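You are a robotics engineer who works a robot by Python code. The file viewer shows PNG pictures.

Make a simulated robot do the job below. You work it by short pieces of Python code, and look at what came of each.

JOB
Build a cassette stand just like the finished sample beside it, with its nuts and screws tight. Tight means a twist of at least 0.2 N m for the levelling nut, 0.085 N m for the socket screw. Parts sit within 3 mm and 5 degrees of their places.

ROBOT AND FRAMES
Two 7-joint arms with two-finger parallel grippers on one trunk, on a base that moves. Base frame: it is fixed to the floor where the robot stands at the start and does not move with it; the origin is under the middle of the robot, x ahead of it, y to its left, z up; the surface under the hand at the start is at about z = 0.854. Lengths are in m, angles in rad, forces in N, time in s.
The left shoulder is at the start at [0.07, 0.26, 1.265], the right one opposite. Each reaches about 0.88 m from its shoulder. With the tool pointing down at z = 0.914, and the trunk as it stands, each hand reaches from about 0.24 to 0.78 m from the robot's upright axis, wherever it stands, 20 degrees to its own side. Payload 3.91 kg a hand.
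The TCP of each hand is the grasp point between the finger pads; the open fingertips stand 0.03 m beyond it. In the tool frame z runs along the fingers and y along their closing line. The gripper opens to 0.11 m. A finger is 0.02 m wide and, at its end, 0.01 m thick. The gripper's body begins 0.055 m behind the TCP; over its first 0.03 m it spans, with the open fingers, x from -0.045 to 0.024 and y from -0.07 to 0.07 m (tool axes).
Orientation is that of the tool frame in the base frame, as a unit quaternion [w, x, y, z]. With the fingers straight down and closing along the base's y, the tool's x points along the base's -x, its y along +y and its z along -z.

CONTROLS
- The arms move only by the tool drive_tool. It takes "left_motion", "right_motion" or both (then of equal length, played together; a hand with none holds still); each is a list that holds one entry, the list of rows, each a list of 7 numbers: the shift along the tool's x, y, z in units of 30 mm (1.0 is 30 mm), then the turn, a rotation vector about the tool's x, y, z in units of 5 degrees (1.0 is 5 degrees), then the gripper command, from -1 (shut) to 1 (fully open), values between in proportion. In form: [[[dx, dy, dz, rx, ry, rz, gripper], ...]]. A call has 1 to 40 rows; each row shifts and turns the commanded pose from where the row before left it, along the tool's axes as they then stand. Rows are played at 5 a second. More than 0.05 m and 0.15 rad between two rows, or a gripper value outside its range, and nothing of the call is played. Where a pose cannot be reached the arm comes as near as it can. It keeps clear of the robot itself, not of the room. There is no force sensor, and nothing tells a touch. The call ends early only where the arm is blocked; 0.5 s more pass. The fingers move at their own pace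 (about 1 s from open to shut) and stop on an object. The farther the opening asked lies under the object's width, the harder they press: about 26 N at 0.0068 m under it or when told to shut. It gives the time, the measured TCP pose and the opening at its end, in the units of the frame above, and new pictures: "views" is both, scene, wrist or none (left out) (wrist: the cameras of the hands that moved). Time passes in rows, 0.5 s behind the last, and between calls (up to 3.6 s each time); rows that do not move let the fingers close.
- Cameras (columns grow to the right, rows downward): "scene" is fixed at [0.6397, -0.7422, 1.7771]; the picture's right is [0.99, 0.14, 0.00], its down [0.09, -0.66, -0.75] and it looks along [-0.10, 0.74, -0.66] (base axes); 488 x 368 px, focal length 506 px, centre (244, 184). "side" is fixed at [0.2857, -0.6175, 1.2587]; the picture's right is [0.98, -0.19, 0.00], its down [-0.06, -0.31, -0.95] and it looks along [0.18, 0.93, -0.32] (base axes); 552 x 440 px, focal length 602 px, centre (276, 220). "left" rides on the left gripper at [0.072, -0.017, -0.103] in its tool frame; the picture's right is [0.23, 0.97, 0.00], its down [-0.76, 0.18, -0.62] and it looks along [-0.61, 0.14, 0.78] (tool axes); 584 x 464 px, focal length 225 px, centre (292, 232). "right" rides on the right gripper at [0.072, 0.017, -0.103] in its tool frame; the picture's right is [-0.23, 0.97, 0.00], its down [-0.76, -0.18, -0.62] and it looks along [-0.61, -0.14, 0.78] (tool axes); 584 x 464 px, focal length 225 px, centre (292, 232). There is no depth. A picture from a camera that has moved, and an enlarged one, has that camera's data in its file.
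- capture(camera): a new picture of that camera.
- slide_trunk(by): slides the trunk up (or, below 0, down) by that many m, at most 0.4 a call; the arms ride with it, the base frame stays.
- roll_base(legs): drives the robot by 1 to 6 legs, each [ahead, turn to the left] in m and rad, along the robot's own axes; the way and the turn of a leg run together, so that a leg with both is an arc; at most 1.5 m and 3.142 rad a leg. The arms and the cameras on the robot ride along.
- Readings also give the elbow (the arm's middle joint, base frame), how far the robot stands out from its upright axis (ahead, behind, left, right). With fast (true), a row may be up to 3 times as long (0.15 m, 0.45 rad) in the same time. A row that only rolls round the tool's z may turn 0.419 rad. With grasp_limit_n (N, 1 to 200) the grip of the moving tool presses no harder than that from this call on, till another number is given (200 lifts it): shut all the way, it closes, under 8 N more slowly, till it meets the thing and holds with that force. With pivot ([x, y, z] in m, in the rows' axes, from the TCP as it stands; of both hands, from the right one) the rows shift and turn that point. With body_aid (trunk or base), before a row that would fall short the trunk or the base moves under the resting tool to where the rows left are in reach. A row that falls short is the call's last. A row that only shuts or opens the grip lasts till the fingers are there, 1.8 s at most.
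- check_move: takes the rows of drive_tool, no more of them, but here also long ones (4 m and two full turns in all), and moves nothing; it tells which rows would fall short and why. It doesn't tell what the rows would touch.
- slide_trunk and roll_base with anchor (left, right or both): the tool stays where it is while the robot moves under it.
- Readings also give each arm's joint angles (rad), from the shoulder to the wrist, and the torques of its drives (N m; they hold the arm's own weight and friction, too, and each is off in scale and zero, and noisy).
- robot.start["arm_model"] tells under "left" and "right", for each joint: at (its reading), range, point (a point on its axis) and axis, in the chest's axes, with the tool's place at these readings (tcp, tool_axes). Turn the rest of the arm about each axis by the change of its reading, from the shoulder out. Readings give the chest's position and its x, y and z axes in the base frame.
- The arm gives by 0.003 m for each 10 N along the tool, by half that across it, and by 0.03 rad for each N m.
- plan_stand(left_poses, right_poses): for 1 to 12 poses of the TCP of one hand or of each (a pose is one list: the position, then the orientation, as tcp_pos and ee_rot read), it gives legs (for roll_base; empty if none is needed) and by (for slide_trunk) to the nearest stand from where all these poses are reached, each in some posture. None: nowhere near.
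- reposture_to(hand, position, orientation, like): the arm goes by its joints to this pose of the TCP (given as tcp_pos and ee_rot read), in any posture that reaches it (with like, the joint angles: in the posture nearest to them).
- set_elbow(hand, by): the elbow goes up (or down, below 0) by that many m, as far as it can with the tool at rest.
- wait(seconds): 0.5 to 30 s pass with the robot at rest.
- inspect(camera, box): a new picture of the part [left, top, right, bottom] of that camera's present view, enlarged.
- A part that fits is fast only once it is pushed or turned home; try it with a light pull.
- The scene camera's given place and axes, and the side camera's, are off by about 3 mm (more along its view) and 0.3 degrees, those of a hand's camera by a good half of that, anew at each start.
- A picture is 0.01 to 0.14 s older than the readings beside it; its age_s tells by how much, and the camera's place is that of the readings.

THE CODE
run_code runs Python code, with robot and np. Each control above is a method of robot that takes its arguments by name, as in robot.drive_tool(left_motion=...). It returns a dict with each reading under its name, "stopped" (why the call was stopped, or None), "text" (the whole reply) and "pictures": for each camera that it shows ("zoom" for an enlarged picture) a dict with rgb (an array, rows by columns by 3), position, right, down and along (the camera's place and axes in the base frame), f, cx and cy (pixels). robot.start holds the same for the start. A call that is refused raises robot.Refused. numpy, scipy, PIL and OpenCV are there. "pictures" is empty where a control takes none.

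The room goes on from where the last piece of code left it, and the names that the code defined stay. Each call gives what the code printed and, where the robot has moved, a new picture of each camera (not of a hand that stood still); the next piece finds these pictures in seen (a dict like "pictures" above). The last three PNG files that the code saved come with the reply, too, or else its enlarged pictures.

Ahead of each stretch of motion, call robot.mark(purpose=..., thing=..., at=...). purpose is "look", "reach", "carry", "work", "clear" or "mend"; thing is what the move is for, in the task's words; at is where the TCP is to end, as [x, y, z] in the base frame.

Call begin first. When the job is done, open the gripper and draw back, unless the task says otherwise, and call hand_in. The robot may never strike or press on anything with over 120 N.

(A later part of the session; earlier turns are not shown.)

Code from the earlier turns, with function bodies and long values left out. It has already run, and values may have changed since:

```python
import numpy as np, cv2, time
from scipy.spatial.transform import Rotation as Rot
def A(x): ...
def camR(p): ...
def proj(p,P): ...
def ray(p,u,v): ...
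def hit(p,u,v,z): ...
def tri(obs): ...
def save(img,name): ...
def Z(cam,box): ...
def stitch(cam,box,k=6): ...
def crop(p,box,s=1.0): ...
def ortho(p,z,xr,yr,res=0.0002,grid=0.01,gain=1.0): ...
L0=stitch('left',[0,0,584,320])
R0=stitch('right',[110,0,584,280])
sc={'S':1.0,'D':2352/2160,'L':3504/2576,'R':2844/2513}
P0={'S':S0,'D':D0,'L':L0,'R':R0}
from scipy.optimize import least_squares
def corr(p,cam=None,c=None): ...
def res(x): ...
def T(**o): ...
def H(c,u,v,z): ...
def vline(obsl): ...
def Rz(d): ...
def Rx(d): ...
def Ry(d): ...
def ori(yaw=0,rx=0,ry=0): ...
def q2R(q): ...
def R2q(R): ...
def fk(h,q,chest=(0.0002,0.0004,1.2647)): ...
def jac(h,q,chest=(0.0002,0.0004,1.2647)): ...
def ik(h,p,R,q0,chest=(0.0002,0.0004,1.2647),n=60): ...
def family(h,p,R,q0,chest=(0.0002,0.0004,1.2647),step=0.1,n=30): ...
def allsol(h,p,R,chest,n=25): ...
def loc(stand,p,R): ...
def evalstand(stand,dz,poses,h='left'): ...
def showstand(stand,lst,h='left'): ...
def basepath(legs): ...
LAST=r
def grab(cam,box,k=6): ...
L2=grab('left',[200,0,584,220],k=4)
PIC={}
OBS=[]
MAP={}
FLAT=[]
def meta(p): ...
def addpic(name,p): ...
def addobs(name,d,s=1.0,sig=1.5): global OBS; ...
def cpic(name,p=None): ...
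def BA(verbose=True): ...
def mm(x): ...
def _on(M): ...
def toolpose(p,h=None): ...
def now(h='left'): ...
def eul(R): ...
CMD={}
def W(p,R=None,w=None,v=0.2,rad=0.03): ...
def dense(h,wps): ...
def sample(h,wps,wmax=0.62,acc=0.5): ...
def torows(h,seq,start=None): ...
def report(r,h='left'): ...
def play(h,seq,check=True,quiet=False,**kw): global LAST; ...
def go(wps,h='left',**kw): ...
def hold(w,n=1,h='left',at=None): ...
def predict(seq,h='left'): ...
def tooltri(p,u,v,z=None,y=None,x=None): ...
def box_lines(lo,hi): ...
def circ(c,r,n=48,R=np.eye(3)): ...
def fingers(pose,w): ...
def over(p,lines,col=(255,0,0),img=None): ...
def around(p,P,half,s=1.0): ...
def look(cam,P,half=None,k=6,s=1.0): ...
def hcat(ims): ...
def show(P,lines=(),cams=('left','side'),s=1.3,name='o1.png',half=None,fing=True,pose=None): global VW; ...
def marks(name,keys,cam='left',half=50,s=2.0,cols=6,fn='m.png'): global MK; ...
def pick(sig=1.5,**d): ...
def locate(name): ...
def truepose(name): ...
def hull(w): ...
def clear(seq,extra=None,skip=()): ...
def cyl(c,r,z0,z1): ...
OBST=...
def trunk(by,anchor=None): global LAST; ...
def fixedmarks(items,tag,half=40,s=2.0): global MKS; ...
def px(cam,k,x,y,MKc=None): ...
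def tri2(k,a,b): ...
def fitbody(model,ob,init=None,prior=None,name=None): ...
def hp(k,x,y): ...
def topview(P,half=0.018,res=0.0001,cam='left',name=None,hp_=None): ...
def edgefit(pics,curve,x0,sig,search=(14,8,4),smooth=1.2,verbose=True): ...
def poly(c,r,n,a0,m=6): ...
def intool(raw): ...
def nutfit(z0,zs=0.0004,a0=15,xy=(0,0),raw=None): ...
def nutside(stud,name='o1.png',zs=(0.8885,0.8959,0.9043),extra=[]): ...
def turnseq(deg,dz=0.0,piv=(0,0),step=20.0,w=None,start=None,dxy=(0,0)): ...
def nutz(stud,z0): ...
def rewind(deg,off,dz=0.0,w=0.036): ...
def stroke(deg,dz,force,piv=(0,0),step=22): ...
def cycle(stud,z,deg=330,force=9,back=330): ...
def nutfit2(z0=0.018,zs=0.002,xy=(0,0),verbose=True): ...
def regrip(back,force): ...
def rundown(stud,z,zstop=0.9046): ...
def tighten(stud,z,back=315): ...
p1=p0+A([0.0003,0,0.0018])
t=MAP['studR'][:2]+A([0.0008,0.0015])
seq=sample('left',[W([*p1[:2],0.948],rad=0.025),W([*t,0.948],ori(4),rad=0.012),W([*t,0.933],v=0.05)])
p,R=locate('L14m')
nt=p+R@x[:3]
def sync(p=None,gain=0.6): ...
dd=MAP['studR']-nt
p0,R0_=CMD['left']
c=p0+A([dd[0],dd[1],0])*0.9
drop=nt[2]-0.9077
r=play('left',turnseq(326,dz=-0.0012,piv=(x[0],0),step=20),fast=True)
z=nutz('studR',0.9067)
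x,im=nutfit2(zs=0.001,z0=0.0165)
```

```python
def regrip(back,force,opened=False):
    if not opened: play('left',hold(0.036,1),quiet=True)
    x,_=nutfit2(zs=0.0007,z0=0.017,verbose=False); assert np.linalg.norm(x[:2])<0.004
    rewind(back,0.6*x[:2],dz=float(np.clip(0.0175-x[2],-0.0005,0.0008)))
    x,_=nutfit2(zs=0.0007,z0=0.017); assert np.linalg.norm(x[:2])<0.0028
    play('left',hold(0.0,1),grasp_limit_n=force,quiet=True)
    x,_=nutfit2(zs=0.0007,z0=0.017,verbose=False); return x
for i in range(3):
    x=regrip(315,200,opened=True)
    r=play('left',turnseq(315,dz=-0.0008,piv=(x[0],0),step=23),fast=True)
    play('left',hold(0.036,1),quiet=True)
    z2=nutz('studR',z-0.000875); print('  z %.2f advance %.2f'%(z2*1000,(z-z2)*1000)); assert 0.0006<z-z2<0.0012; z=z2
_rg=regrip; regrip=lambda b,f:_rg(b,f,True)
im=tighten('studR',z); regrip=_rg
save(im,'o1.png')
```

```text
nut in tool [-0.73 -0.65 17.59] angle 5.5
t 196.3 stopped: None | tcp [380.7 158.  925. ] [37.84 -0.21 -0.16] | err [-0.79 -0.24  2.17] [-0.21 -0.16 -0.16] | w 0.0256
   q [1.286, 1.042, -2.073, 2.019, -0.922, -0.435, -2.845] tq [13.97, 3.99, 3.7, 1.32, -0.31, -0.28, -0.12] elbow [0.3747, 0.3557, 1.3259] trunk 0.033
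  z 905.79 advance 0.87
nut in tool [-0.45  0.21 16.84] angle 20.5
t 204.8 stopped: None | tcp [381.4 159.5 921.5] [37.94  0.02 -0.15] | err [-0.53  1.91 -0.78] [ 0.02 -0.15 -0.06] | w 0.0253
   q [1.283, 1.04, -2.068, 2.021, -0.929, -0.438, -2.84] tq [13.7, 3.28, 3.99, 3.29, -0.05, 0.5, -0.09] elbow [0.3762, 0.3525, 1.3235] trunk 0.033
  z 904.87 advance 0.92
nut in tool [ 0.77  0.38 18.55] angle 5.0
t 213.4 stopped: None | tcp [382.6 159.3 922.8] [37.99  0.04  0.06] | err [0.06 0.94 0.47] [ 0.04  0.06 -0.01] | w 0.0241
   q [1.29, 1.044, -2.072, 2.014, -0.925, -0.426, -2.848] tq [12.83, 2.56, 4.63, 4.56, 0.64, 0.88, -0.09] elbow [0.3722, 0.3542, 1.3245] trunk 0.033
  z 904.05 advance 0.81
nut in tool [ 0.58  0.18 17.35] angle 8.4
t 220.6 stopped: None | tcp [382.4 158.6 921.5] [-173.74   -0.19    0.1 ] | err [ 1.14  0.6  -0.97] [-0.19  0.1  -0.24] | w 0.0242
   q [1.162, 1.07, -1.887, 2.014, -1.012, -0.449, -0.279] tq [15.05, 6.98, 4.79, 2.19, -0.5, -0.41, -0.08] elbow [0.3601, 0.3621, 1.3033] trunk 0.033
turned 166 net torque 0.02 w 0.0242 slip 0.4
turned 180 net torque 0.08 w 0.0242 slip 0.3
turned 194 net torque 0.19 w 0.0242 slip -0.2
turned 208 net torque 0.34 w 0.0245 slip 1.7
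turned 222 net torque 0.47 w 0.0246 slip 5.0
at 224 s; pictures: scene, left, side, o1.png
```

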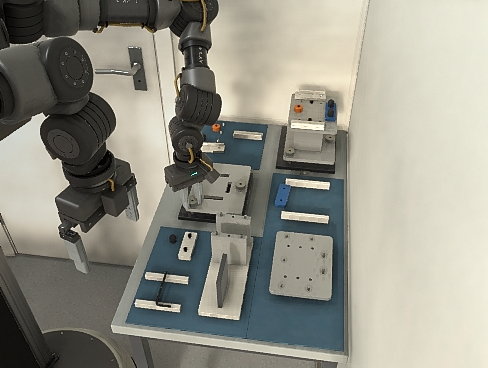

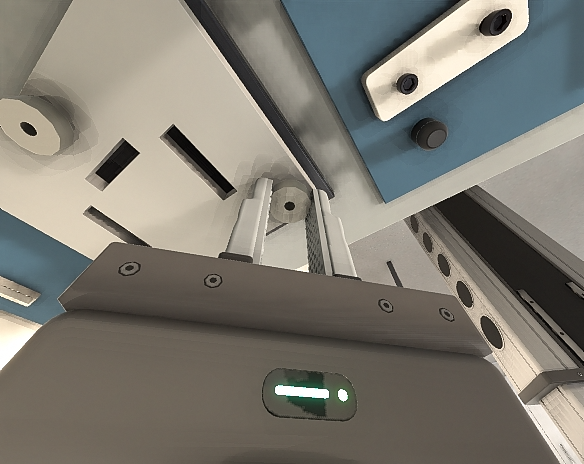

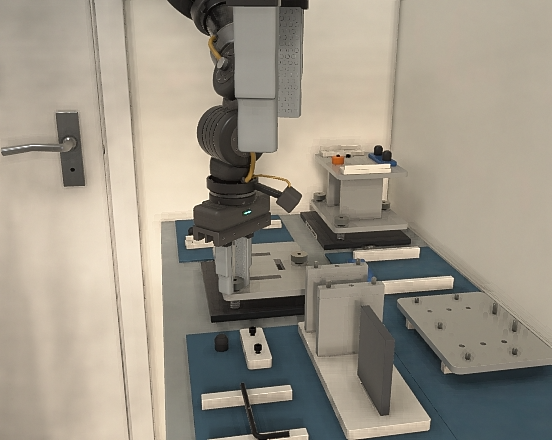

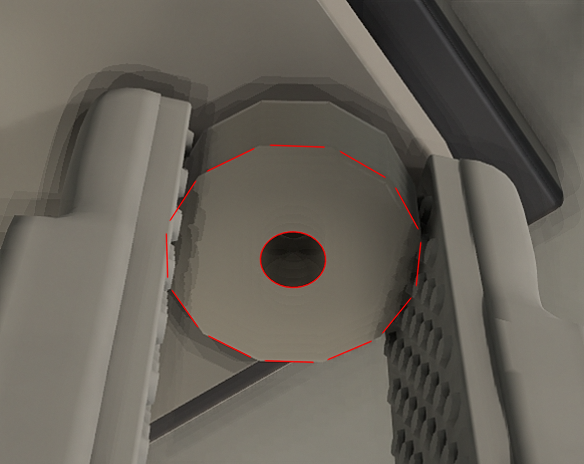

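```python
Q0={k:corr(p) for k,p in P0.items()}; Q0['L']=cpic('L0',L0); Q0['R']=cpic('R0',R0); Q0['2']=cpic('L2',L2); sc['2']=1.0
print('web top',T(S=(618,1042),D=(1108,969),R=(790,993),**{'2':(318,352)}),T(S=(643,1044),D=(1152,965),R=(803,1028),**{'2':(322,382)}),T(S=(579,1213),D=(1243,1162),R=(470,1059),**{'2':(106,378)}),T(S=(606,1215),D=(1294,1157),**{'2':(110,406)}))
print('web bot',T(S=(586,1365),D=(1216,1576),R=(567,902)))
print('wall1 pins',T(S=(608,798),D=(859,724),R=(1303,784),**{'2':(652,228)}),T(S=(752,813),D=(1092,708),R=(1316,1040),**{'2':(636,424)}))
print('wall2 pins',T(S=(579,912),D=(929,831),R=(996,857),**{'2':(465,251)}),T(S=(729,928),D=(1178,812),R=(1046,1093),**{'2':(469,443)}))
print('wall2 bot corner',T(S=(555,1092),D=(871,1250),R=(957,673)), mm(MAP['W1']),mm(MAP['W2']))
p0,R0_=CMD['left']; print(eul(R0_))
robot.mark(purpose='clear',thing='levelling nut',at=list(p0+A([0,0,0.03])))
play('left',hold(0.037,1)); sync()
marks('L15m',['nF','scr1','scr2','capR','matRn'],half=80,s=1.3,cols=7)
L15=grab('left',[70,110,250,260]); save(L15['rgb'],'o1.png')
```

```text
web top (array([496.7, -45.3, 953. ]), [0.38, 0.36, 0.21, 0.02]) (array([505.8, -45.2, 953. ]), [0.25, 0.19, 0.1, 0.02]) (array([ 496.1, -122.1,  952.7]), [0.29, 0.32, 0.36, 0.29]) (array([ 505.3, -122.6,  953.2]), [0.53, 0.15, 0.45])
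web bot (array([ 495.7, -122.6,  864.7]), [0.3, 0.31, 0.02])
wall1 pins (array([473.7,  66.3, 962.6]), [0.29, 0.23, 0.62, 0.46]) (array([529.8,  65.6, 962.7]), [0.22, 0.07, 0.31, 0.45])
wall2 pins (array([473.5,   6.4, 962.5]), [0.16, 0.18, 0.06, 0.05]) (array([529.4,   5.7, 962.6]), [0.25, 0.22, 0.11, 0.19])
wall2 bot corner (array([461.5,   0.9, 864.4]), [0.49, 0.17, 0.35]) [501.9  66.1 954.5] [501.3   6.  954.5]
[130.51   0.     0.  ]
t 224.4 stopped: None | tcp [382.4 160.2 922.8] [130.64   0.1    0.18] | err [1.01 1.73 0.28] [0.1  0.18 0.13] | w 0.0369
   q [1.204, 1.065, -1.948, 2.014, -0.988, -0.442, -1.243] tq [14.47, 4.22, 4.87, 2.61, 0.02, -0.09, -0.07] elbow [0.3631, 0.3588, 1.3117] trunk 0.033
at 224 s; pictures: scene, left, side, m.png, o1.png
```

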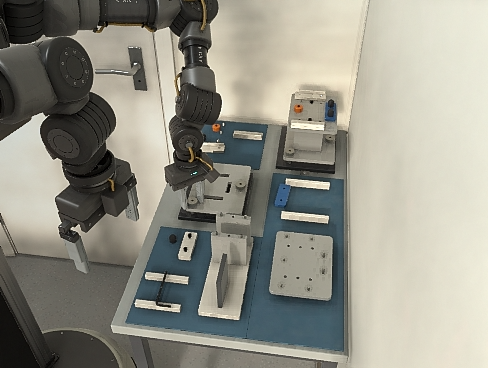

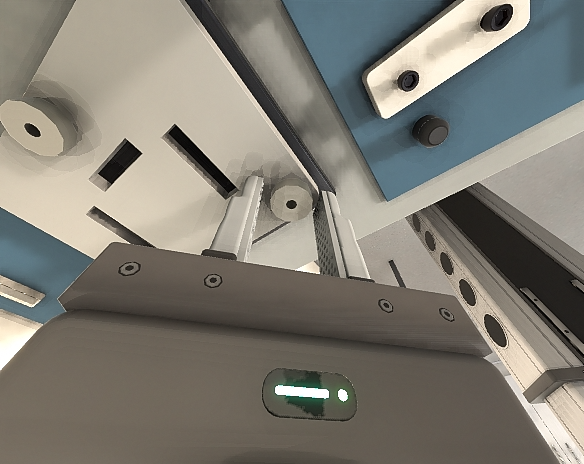

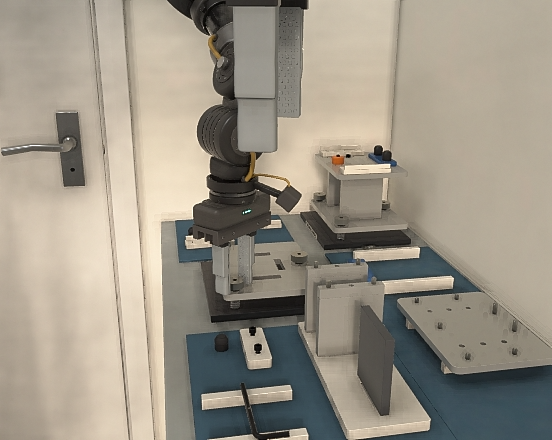

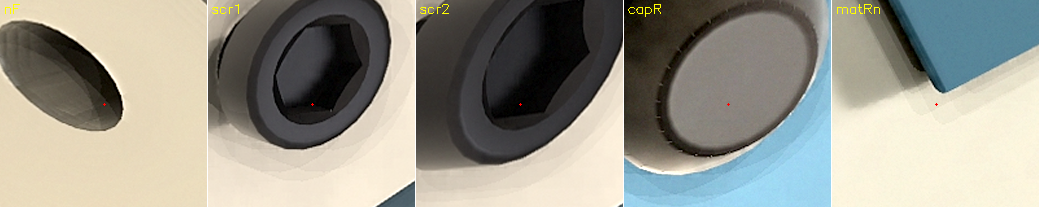

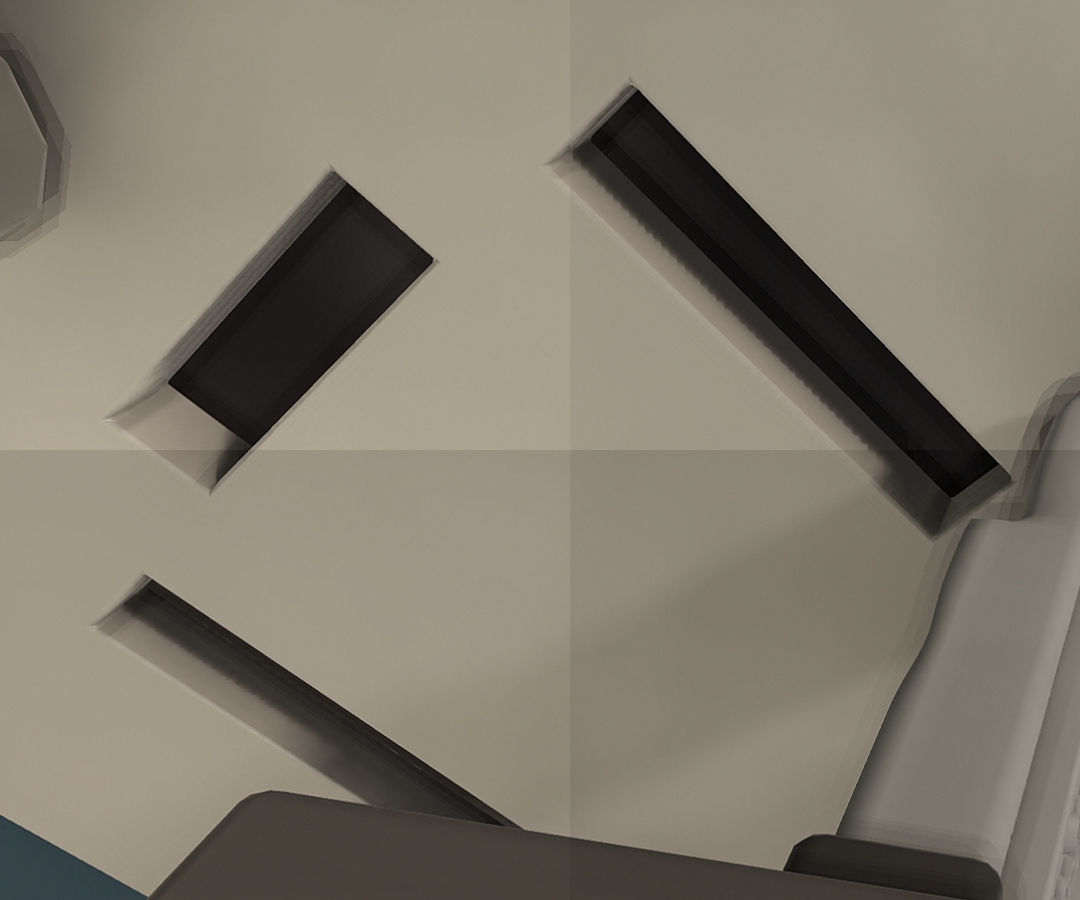

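```python
pick(nF=(60,76),scr1=(318,72),scr2=(536,60),capR=(741,80),sig=2); pick(matRn=(943,91),sig=4)
def autocirc(name,key,P,r,cam=None,sig=1.2,search=(8,4,2),smooth=1.0,store=True):
    """find a level circle near P in the present picture and add it as an observation"""
    cam=cam or PIC[name]['cam']; raw=look(cam,P)
    if name not in PIC:
        b=robot.capture(camera=cam)['pictures'][cam]; b['cam']=cam; b['f']*=6; b['cx']*=6; b['cy']*=6; addpic(name,b)
    q=cpic(name,raw)
    x=edgefit([q],lambda x:[circ([x[0],x[1],P[2]],x[2],48)],[P[0],P[1],r],[.002,.002,.0001],search=search,smooth=smooth,verbose=False)
    X=A([x[0],x[1],P[2]]); uv=proj(cpic(name),X)
    if store: addobs(name,{key:uv},1.0,sig)
    im=over(q,[circ(X,x[2])]); u,v=proj(q,X); h=int(max(30,1.6*r*q['f']/np.linalg.norm(X-q['position'])))
    im=cv2.getRectSubPix(im,(2*h,2*h),(float(u),float(v))); return X,cv2.resize(im,(150,150),interpolation=cv2.INTER_CUBIC)
MAP['nR']=A([*MAP['studR'][:2],0.9036]); ims=[]
for nm,cam,keys in(('side_a','side',['nL','nF','nR']),('scene_a','scene',['nF']),('L15m','left',['nR'])):
    for k in keys:
        X,im=autocirc(nm,k,MAP[k],0.0034,cam,sig=1.0,search=(3,2) if cam!='left' else (20,8,4),smooth=0.8); ims.append(im); print(nm,k,mm(X-MAP[k]))
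save(hcat(ims),'o1.png')
FLAT.append(['nL','nF','nR'])
BA()
for k in ['nL','studL','nF','studF','nR','studR','W1','W2','T1','T5','matRn']: print(k,mm(MAP[k]),end='; ')
q=cpic('L15m',L15); zpl=MAP['nF'][2]-0.0152
print()
for k,uv in dict(web_fm=(330,165),web_nm=(439,261),web_np=(210,495),web_fp=(105,420),R_fm=(631,77),R_fp=(542,165),R_nm=(1016,482),R_np=(934,542),L_fm=(143,573),L_fp=(89,627)).items(): print(k,mm(hit(q,*uv,0.8883)))
```

```text
side_a nL [-0.2 -0.9  0. ]
side_a nF [ 0.1 -0.   0. ]
side_a nR [ 0.1 -0.   0. ]
scene_a nF [0.2 0.2 0. ]
L15m nR [ 1.6 -0.2  0. ]
rms 0.42
scene [ 2.98 -1.58 -9.71] [ 0.131 -0.123  0.137]
side [ 0.47  1.42 -1.88] [-0.162  0.013 -0.195]
left [ 1.67 -2.03 -0.39] [-0.039  0.008 -0.008]
right [ 1.94 -1.01  1.45] [-0.06   0.145  0.153]
L12m [ 0.98 -0.26 -0.02] [-0.001  0.027  0.02 ]
L13m [-0.31  0.17  0.16] [-0.008  0.004 -0.017]
L14m [-0.73  0.4  -0.25] [-0.005 -0.006 -0.031]
L15m [0.16 0.55 1.32] [-0.011  0.002  0.018]
nL [381.7 319.2 902.9]; studL [381.7 319.3 895.3]; nF [493.9 239.  902.9]; studF [493.6 238.5 895.4]; nR [381.2 159.3 902.9]; studR [381.1 159.  895.3]; W1 [502.3  66.1 954. ]; W2 [501.8   6.  953.9]; T1 [634.5  61.1 878.7]; T5 [661.8 -31.3 878.6]; matRn [307.5 107.4 851.3]; 
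web_fm [467.2 215.5 888.3]
web_nm [455.8 215.6 888.3]
web_np [456.2 261.  888.3]
web_fp [467.5 260.9 888.3]
R_fm [454.9 185.4 888.3]
R_fp [455.2 199.  888.3]
R_nm [403.6 186.4 888.3]
R_np [403.7 199.5 888.3]
L_fm [455.7 277.7 888.3]
L_fp [455.9 291.  888.3]
at 224 s; pictures: o1.png
```

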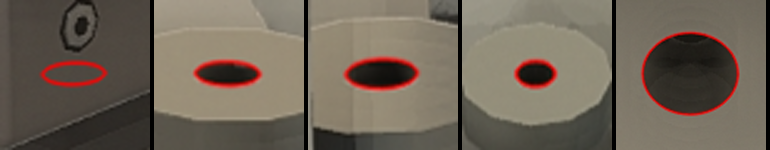

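```python
OBS=[o for o in OBS if not(o[0]=='side_a' and o[1]=='nL')]; BA(False)
q=cpic('L15m',L15); zpl=MAP['nF'][2]-0.0152; print(zpl)
SC=dict(web_fm=(330,165),web_nm=(439,261),web_np=(210,495),web_fp=(105,420),R_fm=(631,77),R_fp=(542,165),R_nm=(1016,482),R_np=(934,542),L_fm=(143,573),L_fp=(89,627))
for k,uv in SC.items(): MAP[k]=hit(q,*uv,zpl)
slotW=np.mean([MAP[k] for k in SC if k[:3]=='web'],0); slotR=np.mean([MAP[k] for k in SC if k[0]=='R'],0)
dL=(MAP['L_fm']+MAP['L_fp']-MAP['R_fm']-MAP['R_fp'])/2; slotL=slotR+dL
MAP['L_nm']=MAP['R_nm']+dL; MAP['L_np']=MAP['R_np']+dL
print(mm(slotW),mm(slotR),mm(slotL),'yaw',np.degrees(np.arctan2(-dL[0],dL[1])))
p,R=truepose('L15m'); sync(p); p0,R0_=CMD['left']
OBST['studR']=cyl(MAP['studR'],.014,.88,.904); OBST.pop('web')
gw=A([.5013,-.0838,.9385]); Rw=ori(-90.4)
robot.mark(purpose='reach',thing='web',at=list(gw))
seq=sample('left',[W([*p0[:2],0.938],R0_,v=0.1,rad=0.001),W([p0[0],p0[1]-0.01,1.005],rad=0.04),W([.47,-0.05,1.02],rad=0.04),W([*gw[:2],1.005],Rw,0.028,rad=0.015),W(gw,v=0.1)],wmax=1.2)
print([eul(s[1])[0] for s in seq]); predict(seq); clear(seq[2:])
```

```text
0.8877353056567046
[461.8 238.7 887.7] [429.3 192.9 887.7] [430.1 285.4 887.7] yaw -0.4677028917649877
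[np.float64(130.51), np.float64(136.98), np.float64(150.2), np.float64(163.52), np.float64(176.84), np.float64(-169.84), np.float64(-156.52), np.float64(-143.2), np.float64(-129.88), np.float64(-116.56), np.float64(-103.24), np.float64(-91.57), np.float64(-90.4), np.float64(-90.4), np.float64(-90.4), np.float64(-90.4)]
rows 16 max elbow y 0.368 max ik err 0.0000 end q [ 1.28  0.4  -1.76  1.37 -1.22 -0.2   1.29] end elbow [0.444 0.126 1.289]
clearance mm: {'wall2': (np.float64(21.6), 5)}
at 224 s; pictures: none, as the robot has not moved
```

```python
r=play('left',seq,fast=True)
wb=box_lines([.4965,-.1224,.864],[.506,-.0453,.9525])
show(gw+A([0,0.02,0.01]),wb,cams=('left','side'),s=1.0,half=(70,55))
```

```text
t 228.1 stopped: None | tcp [501.3 -82.7 937.8] [-90.39  -0.22   0.13] | err [-0.02  1.09 -0.66] [-0.22  0.13  0.01] | w 0.0281
   q [1.342, 0.391, -1.883, 1.395, -1.14, -0.136, 1.339] tq [24.5, 1.14, 6.32, 0.98, 0.11, -0.16, -0.08] elbow [0.4486, 0.1179, 1.304] trunk 0.033
panel x offsets [0, 844]
at 228 s; pictures: scene, left, side, o1.png
```

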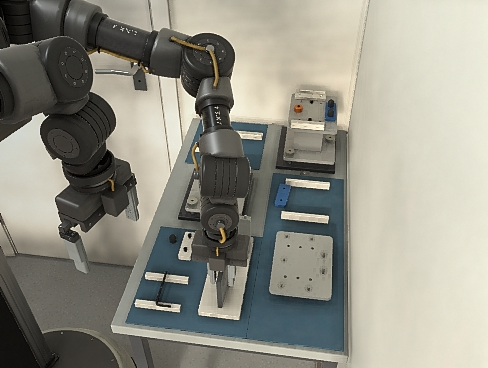

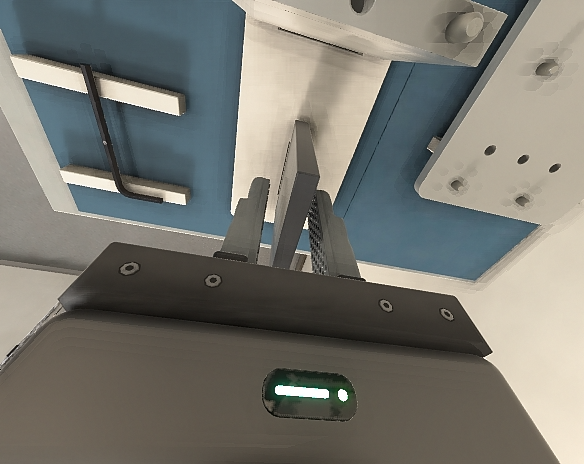

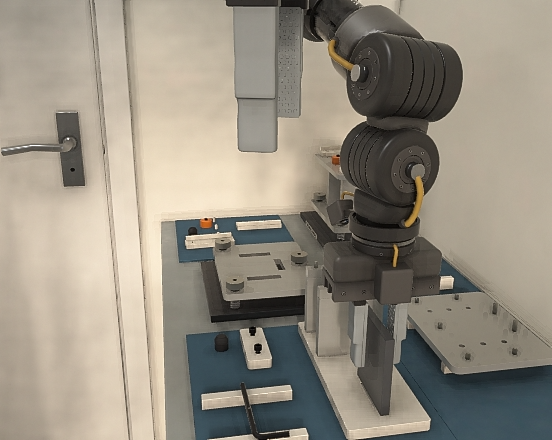

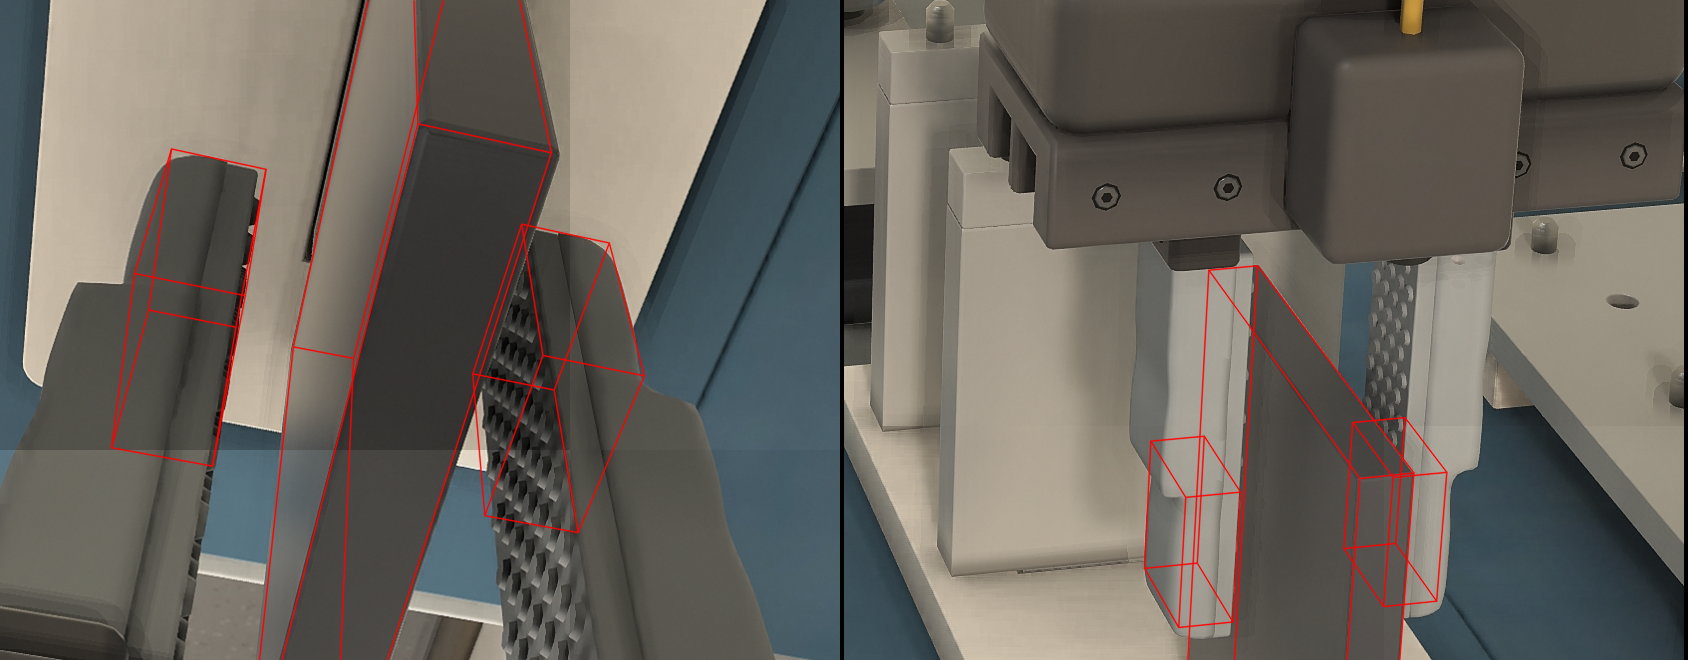

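```python
r=play('left',hold(0.0,1),grasp_limit_n=200)
assert 0.006<r['left_width']<0.012
sync(); p0,R0_=CMD['left']; dy=p0[1]+0.0838
t=slotW[:2]+A([0,dy])
robot.mark(purpose='carry',thing='web',at=[*t,0.9615])
seq=sample('left',[W([*p0[:2],0.957],v=0.05,rad=0.001),W([*p0[:2],1.0],rad=0.03),W([.425,-0.065,1.008],rad=0.05),W([.425,0.14,1.008],rad=0.06),W([*t,1.006],ori(-90.45),rad=0.02),W([*t,0.980],v=0.06)])
g=np.stack(np.meshgrid(np.linspace(-.039,.039,9),[-.005,.005],np.linspace(-.015,.075,10),indexing='ij'),-1).reshape(-1,3); tab=A([[sx*.022,sy*.005,.086] for sx in(-1,0,1) for sy in(-1,1)])
predict(seq); clear(seq[3:],extra=np.vstack([g,tab])); r=play('left',seq)
save(hcat([look('side',slotW+A([0,0,.045]),half=(45,50))['rgb'],look('scene',slotW+A([0,0,.02]),half=(30,40),s=1.25)['rgb'],look('left',slotW+A([0,0,.01]),half=(45,50))['rgb']]),'o1.png')
marks('L16m',['nL','nF','nR','L_fm','L_fp','L_nm','L_np','railN1','railN2'],half=60,s=1.3,cols=9)
```

```text
t 228.9 stopped: None | tcp [500.9 -83.3 937.9] [-90.37  -0.19   0.14] | err [-0.42  0.45 -0.6 ] [-0.19  0.14  0.03] | w 0.0094
   q [1.344, 0.393, -1.883, 1.398, -1.14, -0.136, 1.339] tq [24.49, 1.13, 6.44, 0.97, 0.08, -0.09, -0.05] elbow [0.4473, 0.1211, 1.3072] trunk 0.033
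rows 16 max elbow y 0.405 max ik err 0.0000 end q [ 1.39  1.22 -1.91  1.82 -1.09 -0.18  0.89] end elbow [0.336 0.402 1.357]
clearance mm: {'plate': (np.float64(5.4), 12), 'studF': (np.float64(12.4), 12), 'wall2': (np.float64(28.8), 2), 'wall1': (np.float64(29.9), 5)}
t 232.6 stopped: None | tcp [462.  237.8 979.9] [-90.52   0.16  -0.09] | err [ 0.22 -1.01 -0.08] [ 0.16 -0.09 -0.07] | w 0.0096
   q [1.398, 1.213, -1.939, 1.826, -1.07, -0.192, 0.906] tq [15.36, 3.57, 6.72, 1.21, -0.02, -0.1, 0.0] elbow [0.3408, 0.3999, 1.3615] trunk 0.033
at 233 s; pictures: scene, left, side, o1.png, m.png
```

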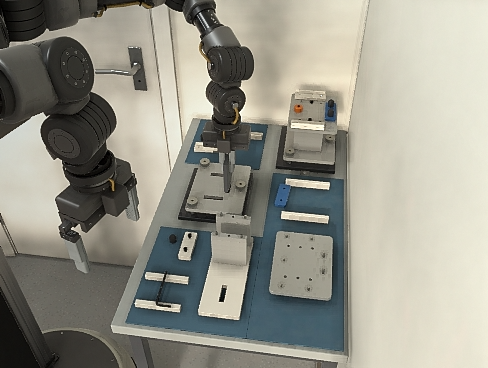

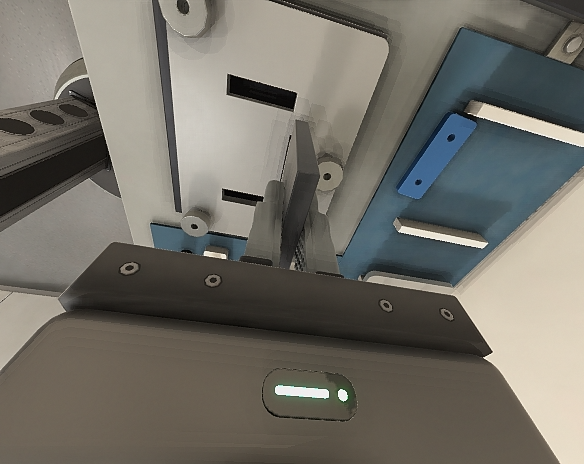

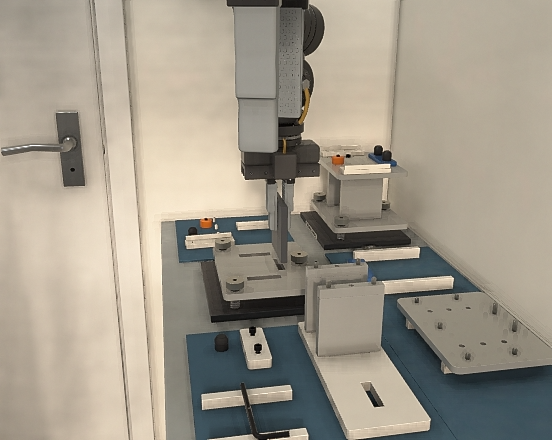

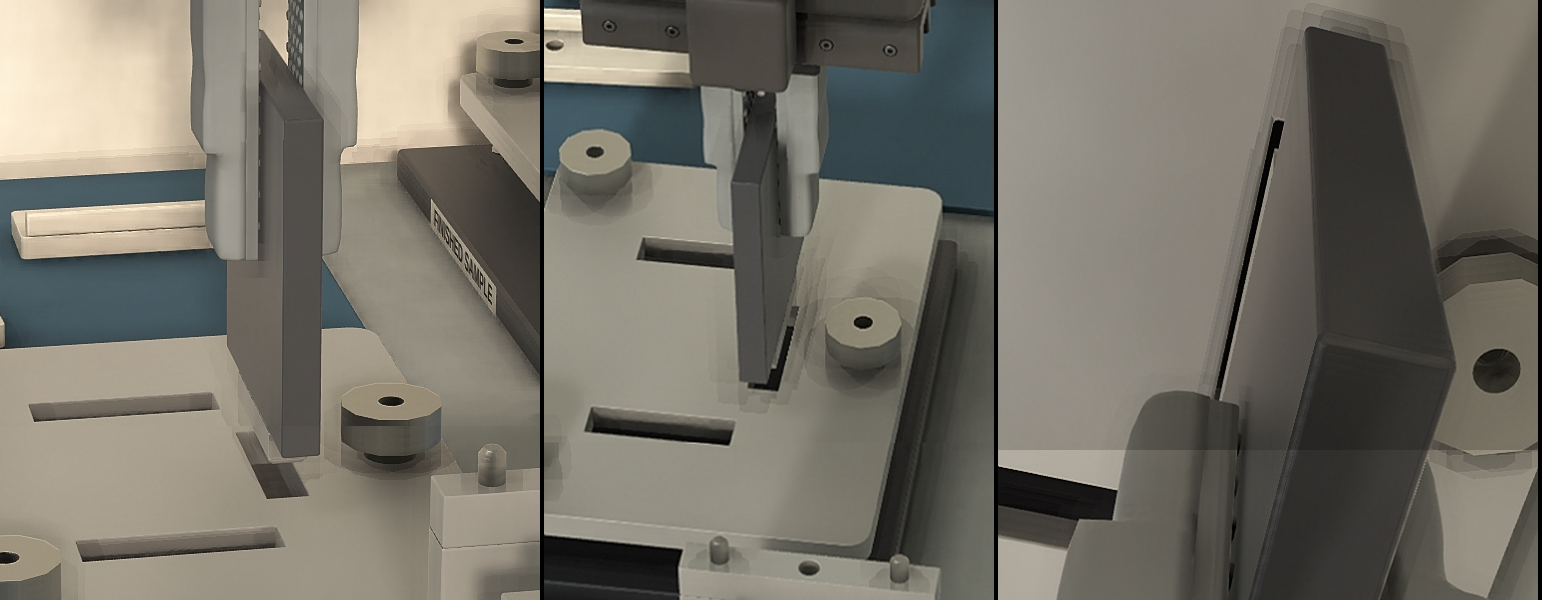

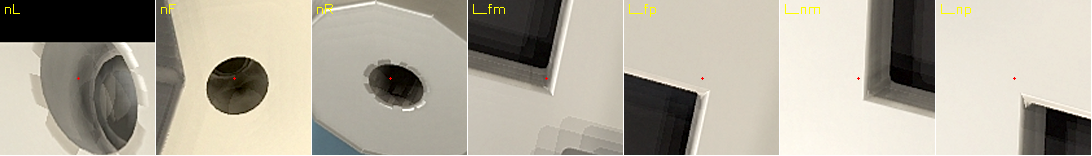

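```python
pick(nF=(237,86),nR=(397,85)); pick(L_fm=(555,97),L_fp=(710,90),L_nm=(863,99),L_np=(1021,93),sig=2)
p,R=locate('L16m'); print(mm(p),eul(R))
vs=corr(look('side',slotW+A([0,0,.045]),half=(45,50))); vc=corr(look('scene',slotW+A([0,0,.02]),half=(30,40),s=1.25)); vl=cpic('L16m',look('left',slotW+A([0,0,.01]),half=(45,50)))
def boxfit(obs,x0,dims,dsig=0.0003):
    def pt(x,s): return x[:3]+Rot.from_rotvec(x[3:6]).as_matrix()@(A([s[0]/2,s[1]/2,s[2]])*x[6:9])
    def res(x): return np.r_[np.concatenate([(proj(q,pt(x,s))-A(uv))/1.0 for q,s,uv in obs]),(x[6:9]-dims)/dsig,x[3:6]/0.01]
    s=least_squares(res,np.r_[x0,0,0,0,dims],x_scale=0.001,loss='soft_l1',f_scale=1.5); x=s.x
    print('res',np.round(s.fun[:-6],1)); print('foot',mm(x[:3]),'rot',np.round(np.degrees(x[3:6]),2),'dims',mm(x[6:9])); return x
xb=boxfit([(vl,(-1,1,1),(320,337)),(vl,(1,1,1),(455,358)),(vl,(-1,1,0),(307,26)),(vl,(1,1,0),(386,43)),
 (vs,(-1,-1,1),(284,122)),(vs,(1,-1,1),(322,118)),(vs,(-1,-1,0),(282,457)),(vs,(1,-1,0),(319,454)),(vs,(-1,1,0),(227,346)),
 (vc,(-1,-1,1),(732-544,182)),(vc,(1,-1,1),(760-544,184)),(vc,(-1,-1,0),(741-544,381)),(vc,(1,-1,0),(768-544,383))],slotW+A([0,0,.018]),A([.0096,.0772,.0883]))
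print('slot',mm(slotW))
```

```text
L16m res [ 0.4  1.2  0.   0.4 -1.4 -2.  -1.   1.2  1.1 -2.2  0.5  0.7] corr [-0.49 -0.9  -0.74] [ 0.017 -0.017  0.01 ]
[461.2 238.9 979.9] [-90.54   0.18  -0.08]
res [ 0.2 -5.4 -0.3  2.9  0.9 -0.9 -0.8  1.3  0.4 -0.7  0.7  1.1  0.5  0.1  0.7  0.3 -1.2  0.2 -0.5 -0.2  0.1  0.3 -0.6 -1.3 -0.3 -0.8]
foot [461.5 238.9 906.1] rot [ 0.43 -0.15 -0.14] dims [ 9.5 77.2 88.5]
slot [461.8 238.7 887.7]
at 233 s; pictures: 1022_zoom.png, 1025_zoom.png, 1026_zoom.png
```

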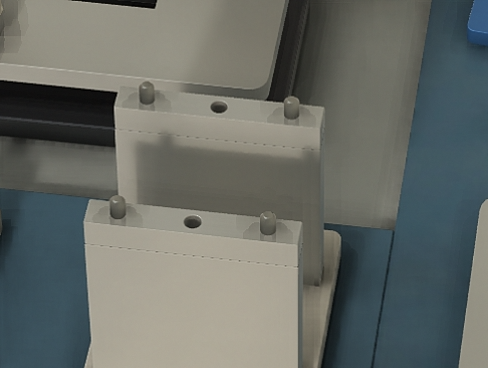

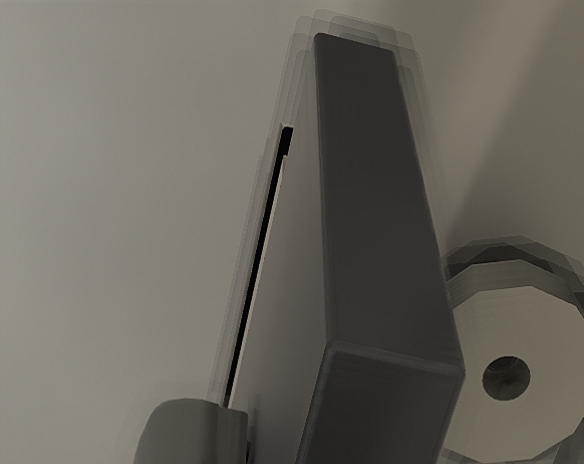

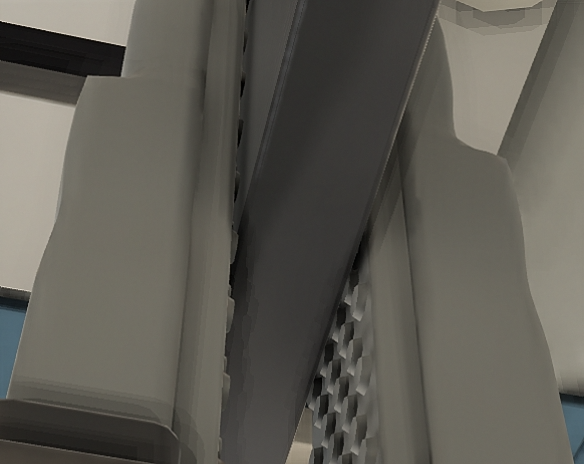

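```python
def force(r,r0):
    """change of the outside force on the hand between two readings (N, base axes)"""
    J=jac('left',A(r['left_joint angles']),(0,0,0))[0]; M=A(r['chest axes']).T
    dt=A(r['left_joint torques'])-A(r0['left_joint torques']); w=1/A([.6,.6,.4,.4,.12,.12,.05])
    F=np.linalg.lstsq((J[:3].T*w[:,None]),-dt*w,rcond=None)[0]; return np.round(M@F,1)
def tiny(): save(np.zeros((8,8,3),np.uint8),'t.png')
sync(p); p0,R0_=CMD['left']; c=p0+A([0.0002,-0.0002,0]); r0=LAST
r=go([W(c-A([0,0,0.005]),v=0.025,rad=0.001),W(c-A([0,0,0.0184]),v=0.015)]); print(force(r,r0))
save(hcat([look('side',slotW+A([0,-.02,.01]),s=1.3)['rgb']]),'o1.png')
```

```text
t 234.1 stopped: None | tcp [461.5 239.6 962.6] [-90.49   0.16  -0.12] | err [0.09 0.95 1.11] [ 0.16 -0.12 -0.03] | w 0.0096
   q [1.353, 1.196, -1.944, 1.787, -1.021, -0.197, 0.88] tq [15.35, 3.75, 6.35, 1.39, 0.02, -0.2, 0.0] elbow [0.3415, 0.3961, 1.3517] trunk 0.033
[-0.3 -0.1  1. ]
at 234 s; pictures: scene, left, side, o1.png
```

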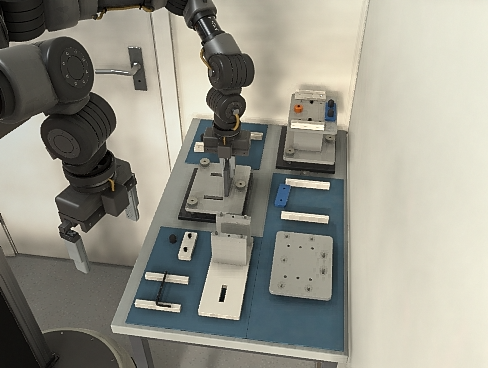

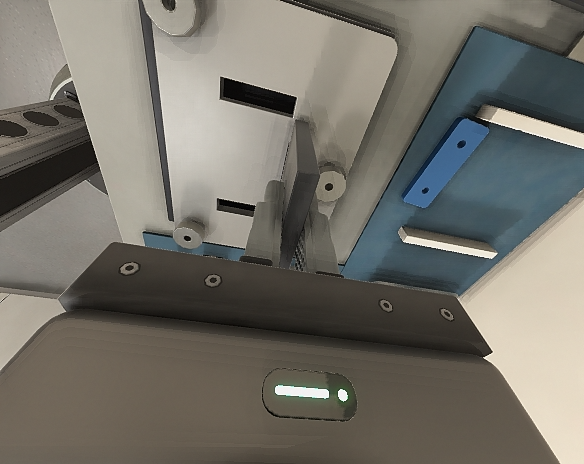

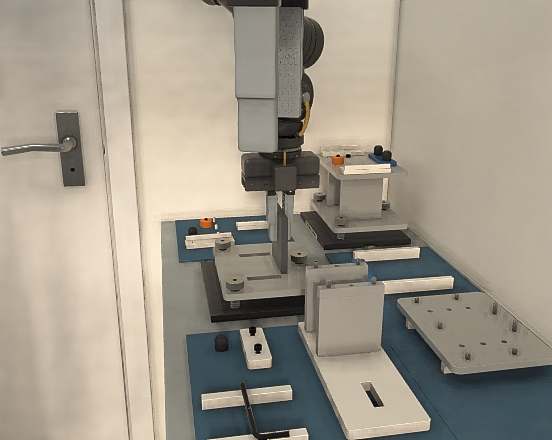

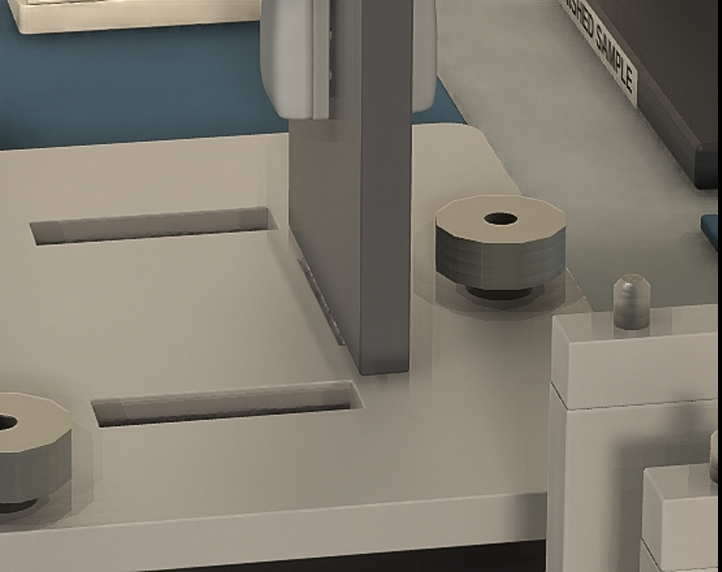

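```python
robot.mark(purpose='work',thing='web',at=list(CMD['left'][0]))
def sidecrop(P,h=60,s=3,cam='side'):
    d=corr(look(cam,P)); return around(d,P,h,s)
Pw=slotW+A([0,-.0386,0]); a0=sidecrop(Pw)
p0=CMD['left'][0].copy()
r=go([W(p0-A([0,0,0.005]),v=0.015)]); print(force(r,r0)); a1=sidecrop(Pw)
L=[A([Pw+A([-.0048,0,0]),Pw+A([.0048,0,0])])]
save(hcat([over(a0,L),over(a1,L)]),'o1.png')
```

```text
t 234.7 stopped: None | tcp [461.9 239.9 961.9] [-90.47  -0.13  -0.43] | err [0.46 1.24 5.36] [-0.13 -0.43 -0.02] | w 0.0096
   q [1.347, 1.199, -1.943, 1.785, -1.011, -0.199, 0.876] tq [9.75, 2.44, 3.82, 1.56, 0.21, 0.56, -0.13] elbow [0.342, 0.3937, 1.3552] trunk 0.033
[ 1.8  2.6 14.7]
at 235 s; pictures: scene, side, o1.png
```

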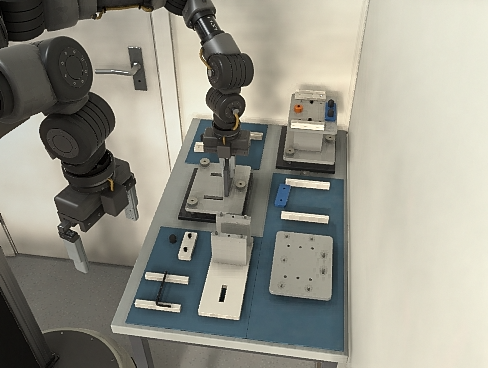

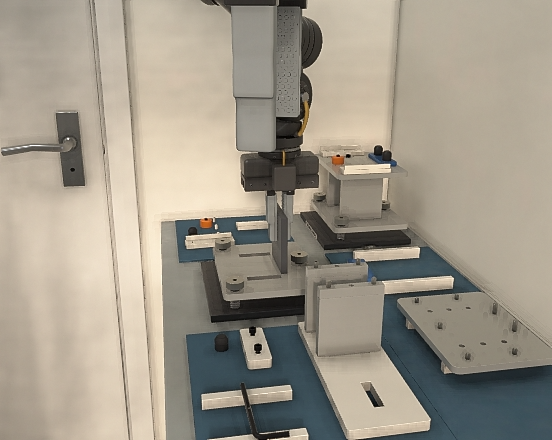

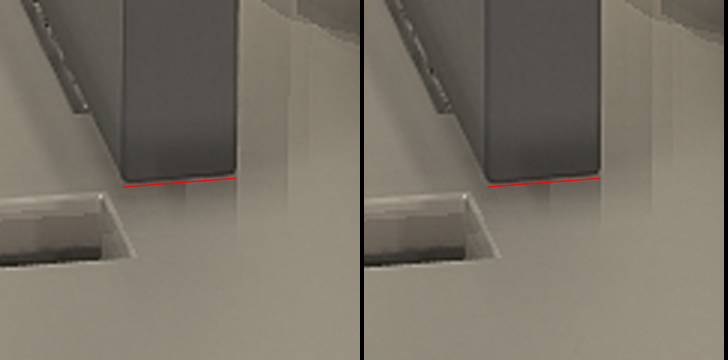

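```python
r=go([W(p0+A([0,0,0.0025]),v=0.02)]); print(force(r,r0)); a1=sidecrop(Pw)
save(hcat([over(a0,L),over(a1,L)]),'o1.png')
```

```text
t 235.7 stopped: None | tcp [461.9 238.1 965.6] [-90.49   0.23   0.03] | err [ 0.51 -0.62  1.58] [ 0.23  0.03 -0.04] | w 0.0096
   q [1.356, 1.196, -1.939, 1.789, -1.031, -0.197, 0.887] tq [15.49, 4.06, 6.74, 0.99, 0.24, -0.31, -0.11] elbow [0.3409, 0.3929, 1.3538] trunk 0.033
[-1.3 -0.1  1.3]
at 236 s; pictures: scene, side, o1.png
```

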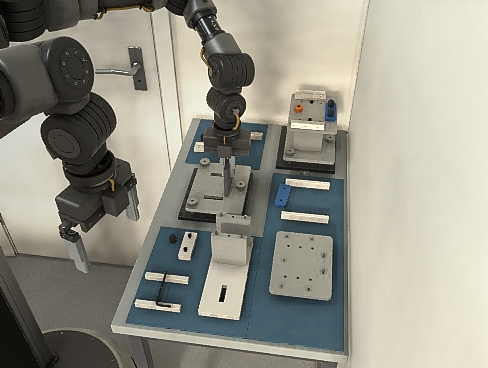

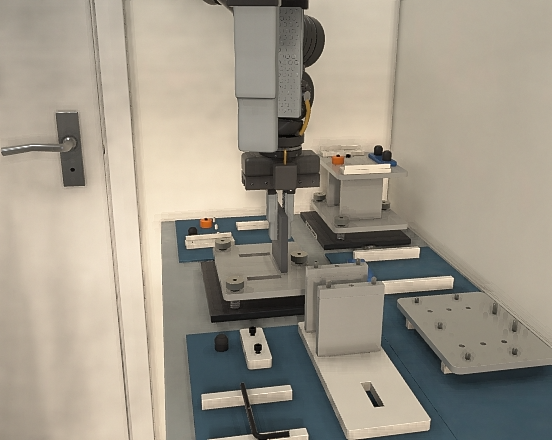

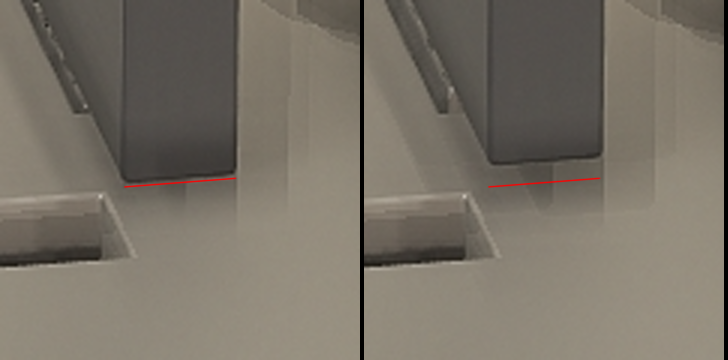

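```python
r=go([W(p0-A([0,0,0.0095]),v=0.02)]); print(force(r,r0)); a1=sidecrop(Pw)
b=sidecrop(slotW+A([0.005,-.02,0]),h=50,s=3.6,cam='scene'); c=sidecrop(slotW+A([-0.003,.032,0]),h=90,s=2,cam='left')
save(hcat([over(a0,L),over(a1,L),b['rgb'],c['rgb']]),'o1.png')
```

```text
t 236.8 stopped: None | tcp [462.3 238.  961.6] [-90.32   0.02  -0.41] | err [ 0.91 -0.65  9.57] [ 0.02 -0.41  0.13] | w 0.0096
   q [1.34, 1.194, -1.936, 1.775, -1.014, -0.197, 0.873] tq [7.73, 1.0, 1.92, 1.55, 0.75, 0.3, -0.02] elbow [0.3445, 0.3937, 1.3511] trunk 0.033
[-0.1  3.5 25.5]
at 237 s; pictures: scene, side, o1.png
```

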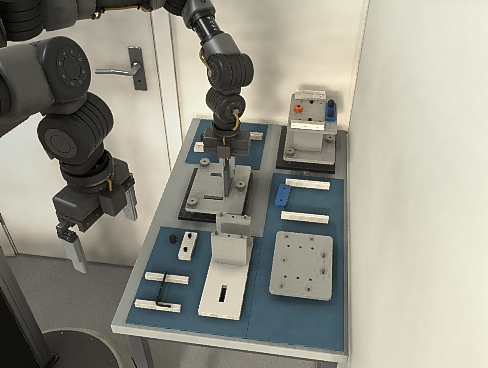

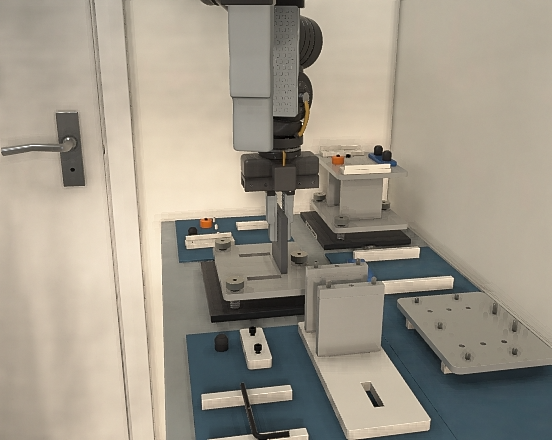

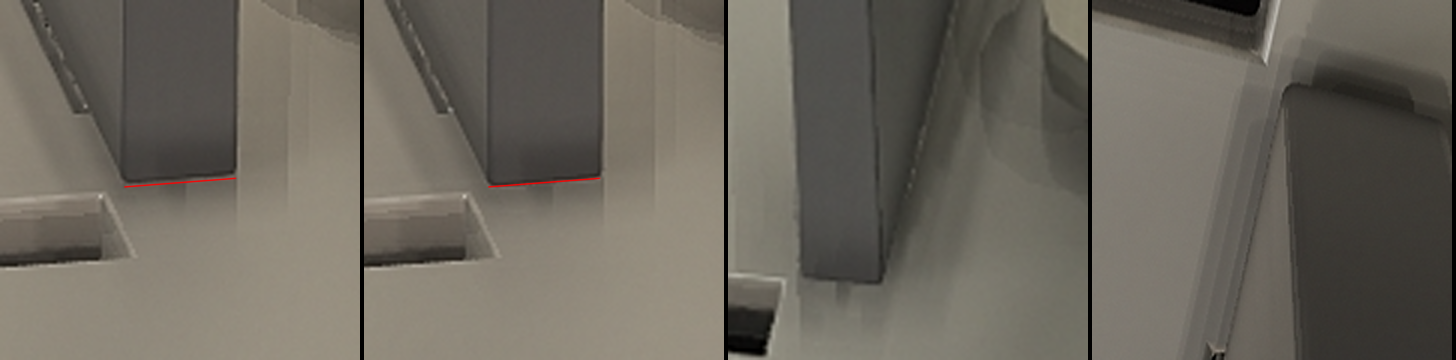

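```python
r=go([W(p0+A([0,0,0.0025]),v=0.025)]); print(force(r,r0)); a2=sidecrop(Pw)
save(hcat([over(a1,L),over(a2,L)]),'o1.png')
```

```text
t 237.7 stopped: None | tcp [461.6 238.3 964.3] [-90.49   0.2    0.02] | err [ 0.22 -0.37  0.31] [ 0.2   0.02 -0.04] | w 0.0096
   q [1.349, 1.197, -1.93, 1.791, -1.033, -0.201, 0.887] tq [14.79, 3.83, 6.88, 1.68, 0.28, 0.09, -0.06] elbow [0.3404, 0.3962, 1.3538] trunk 0.033
[0.1 1.3 1.1]
at 238 s; pictures: scene, right, side, o1.png
```

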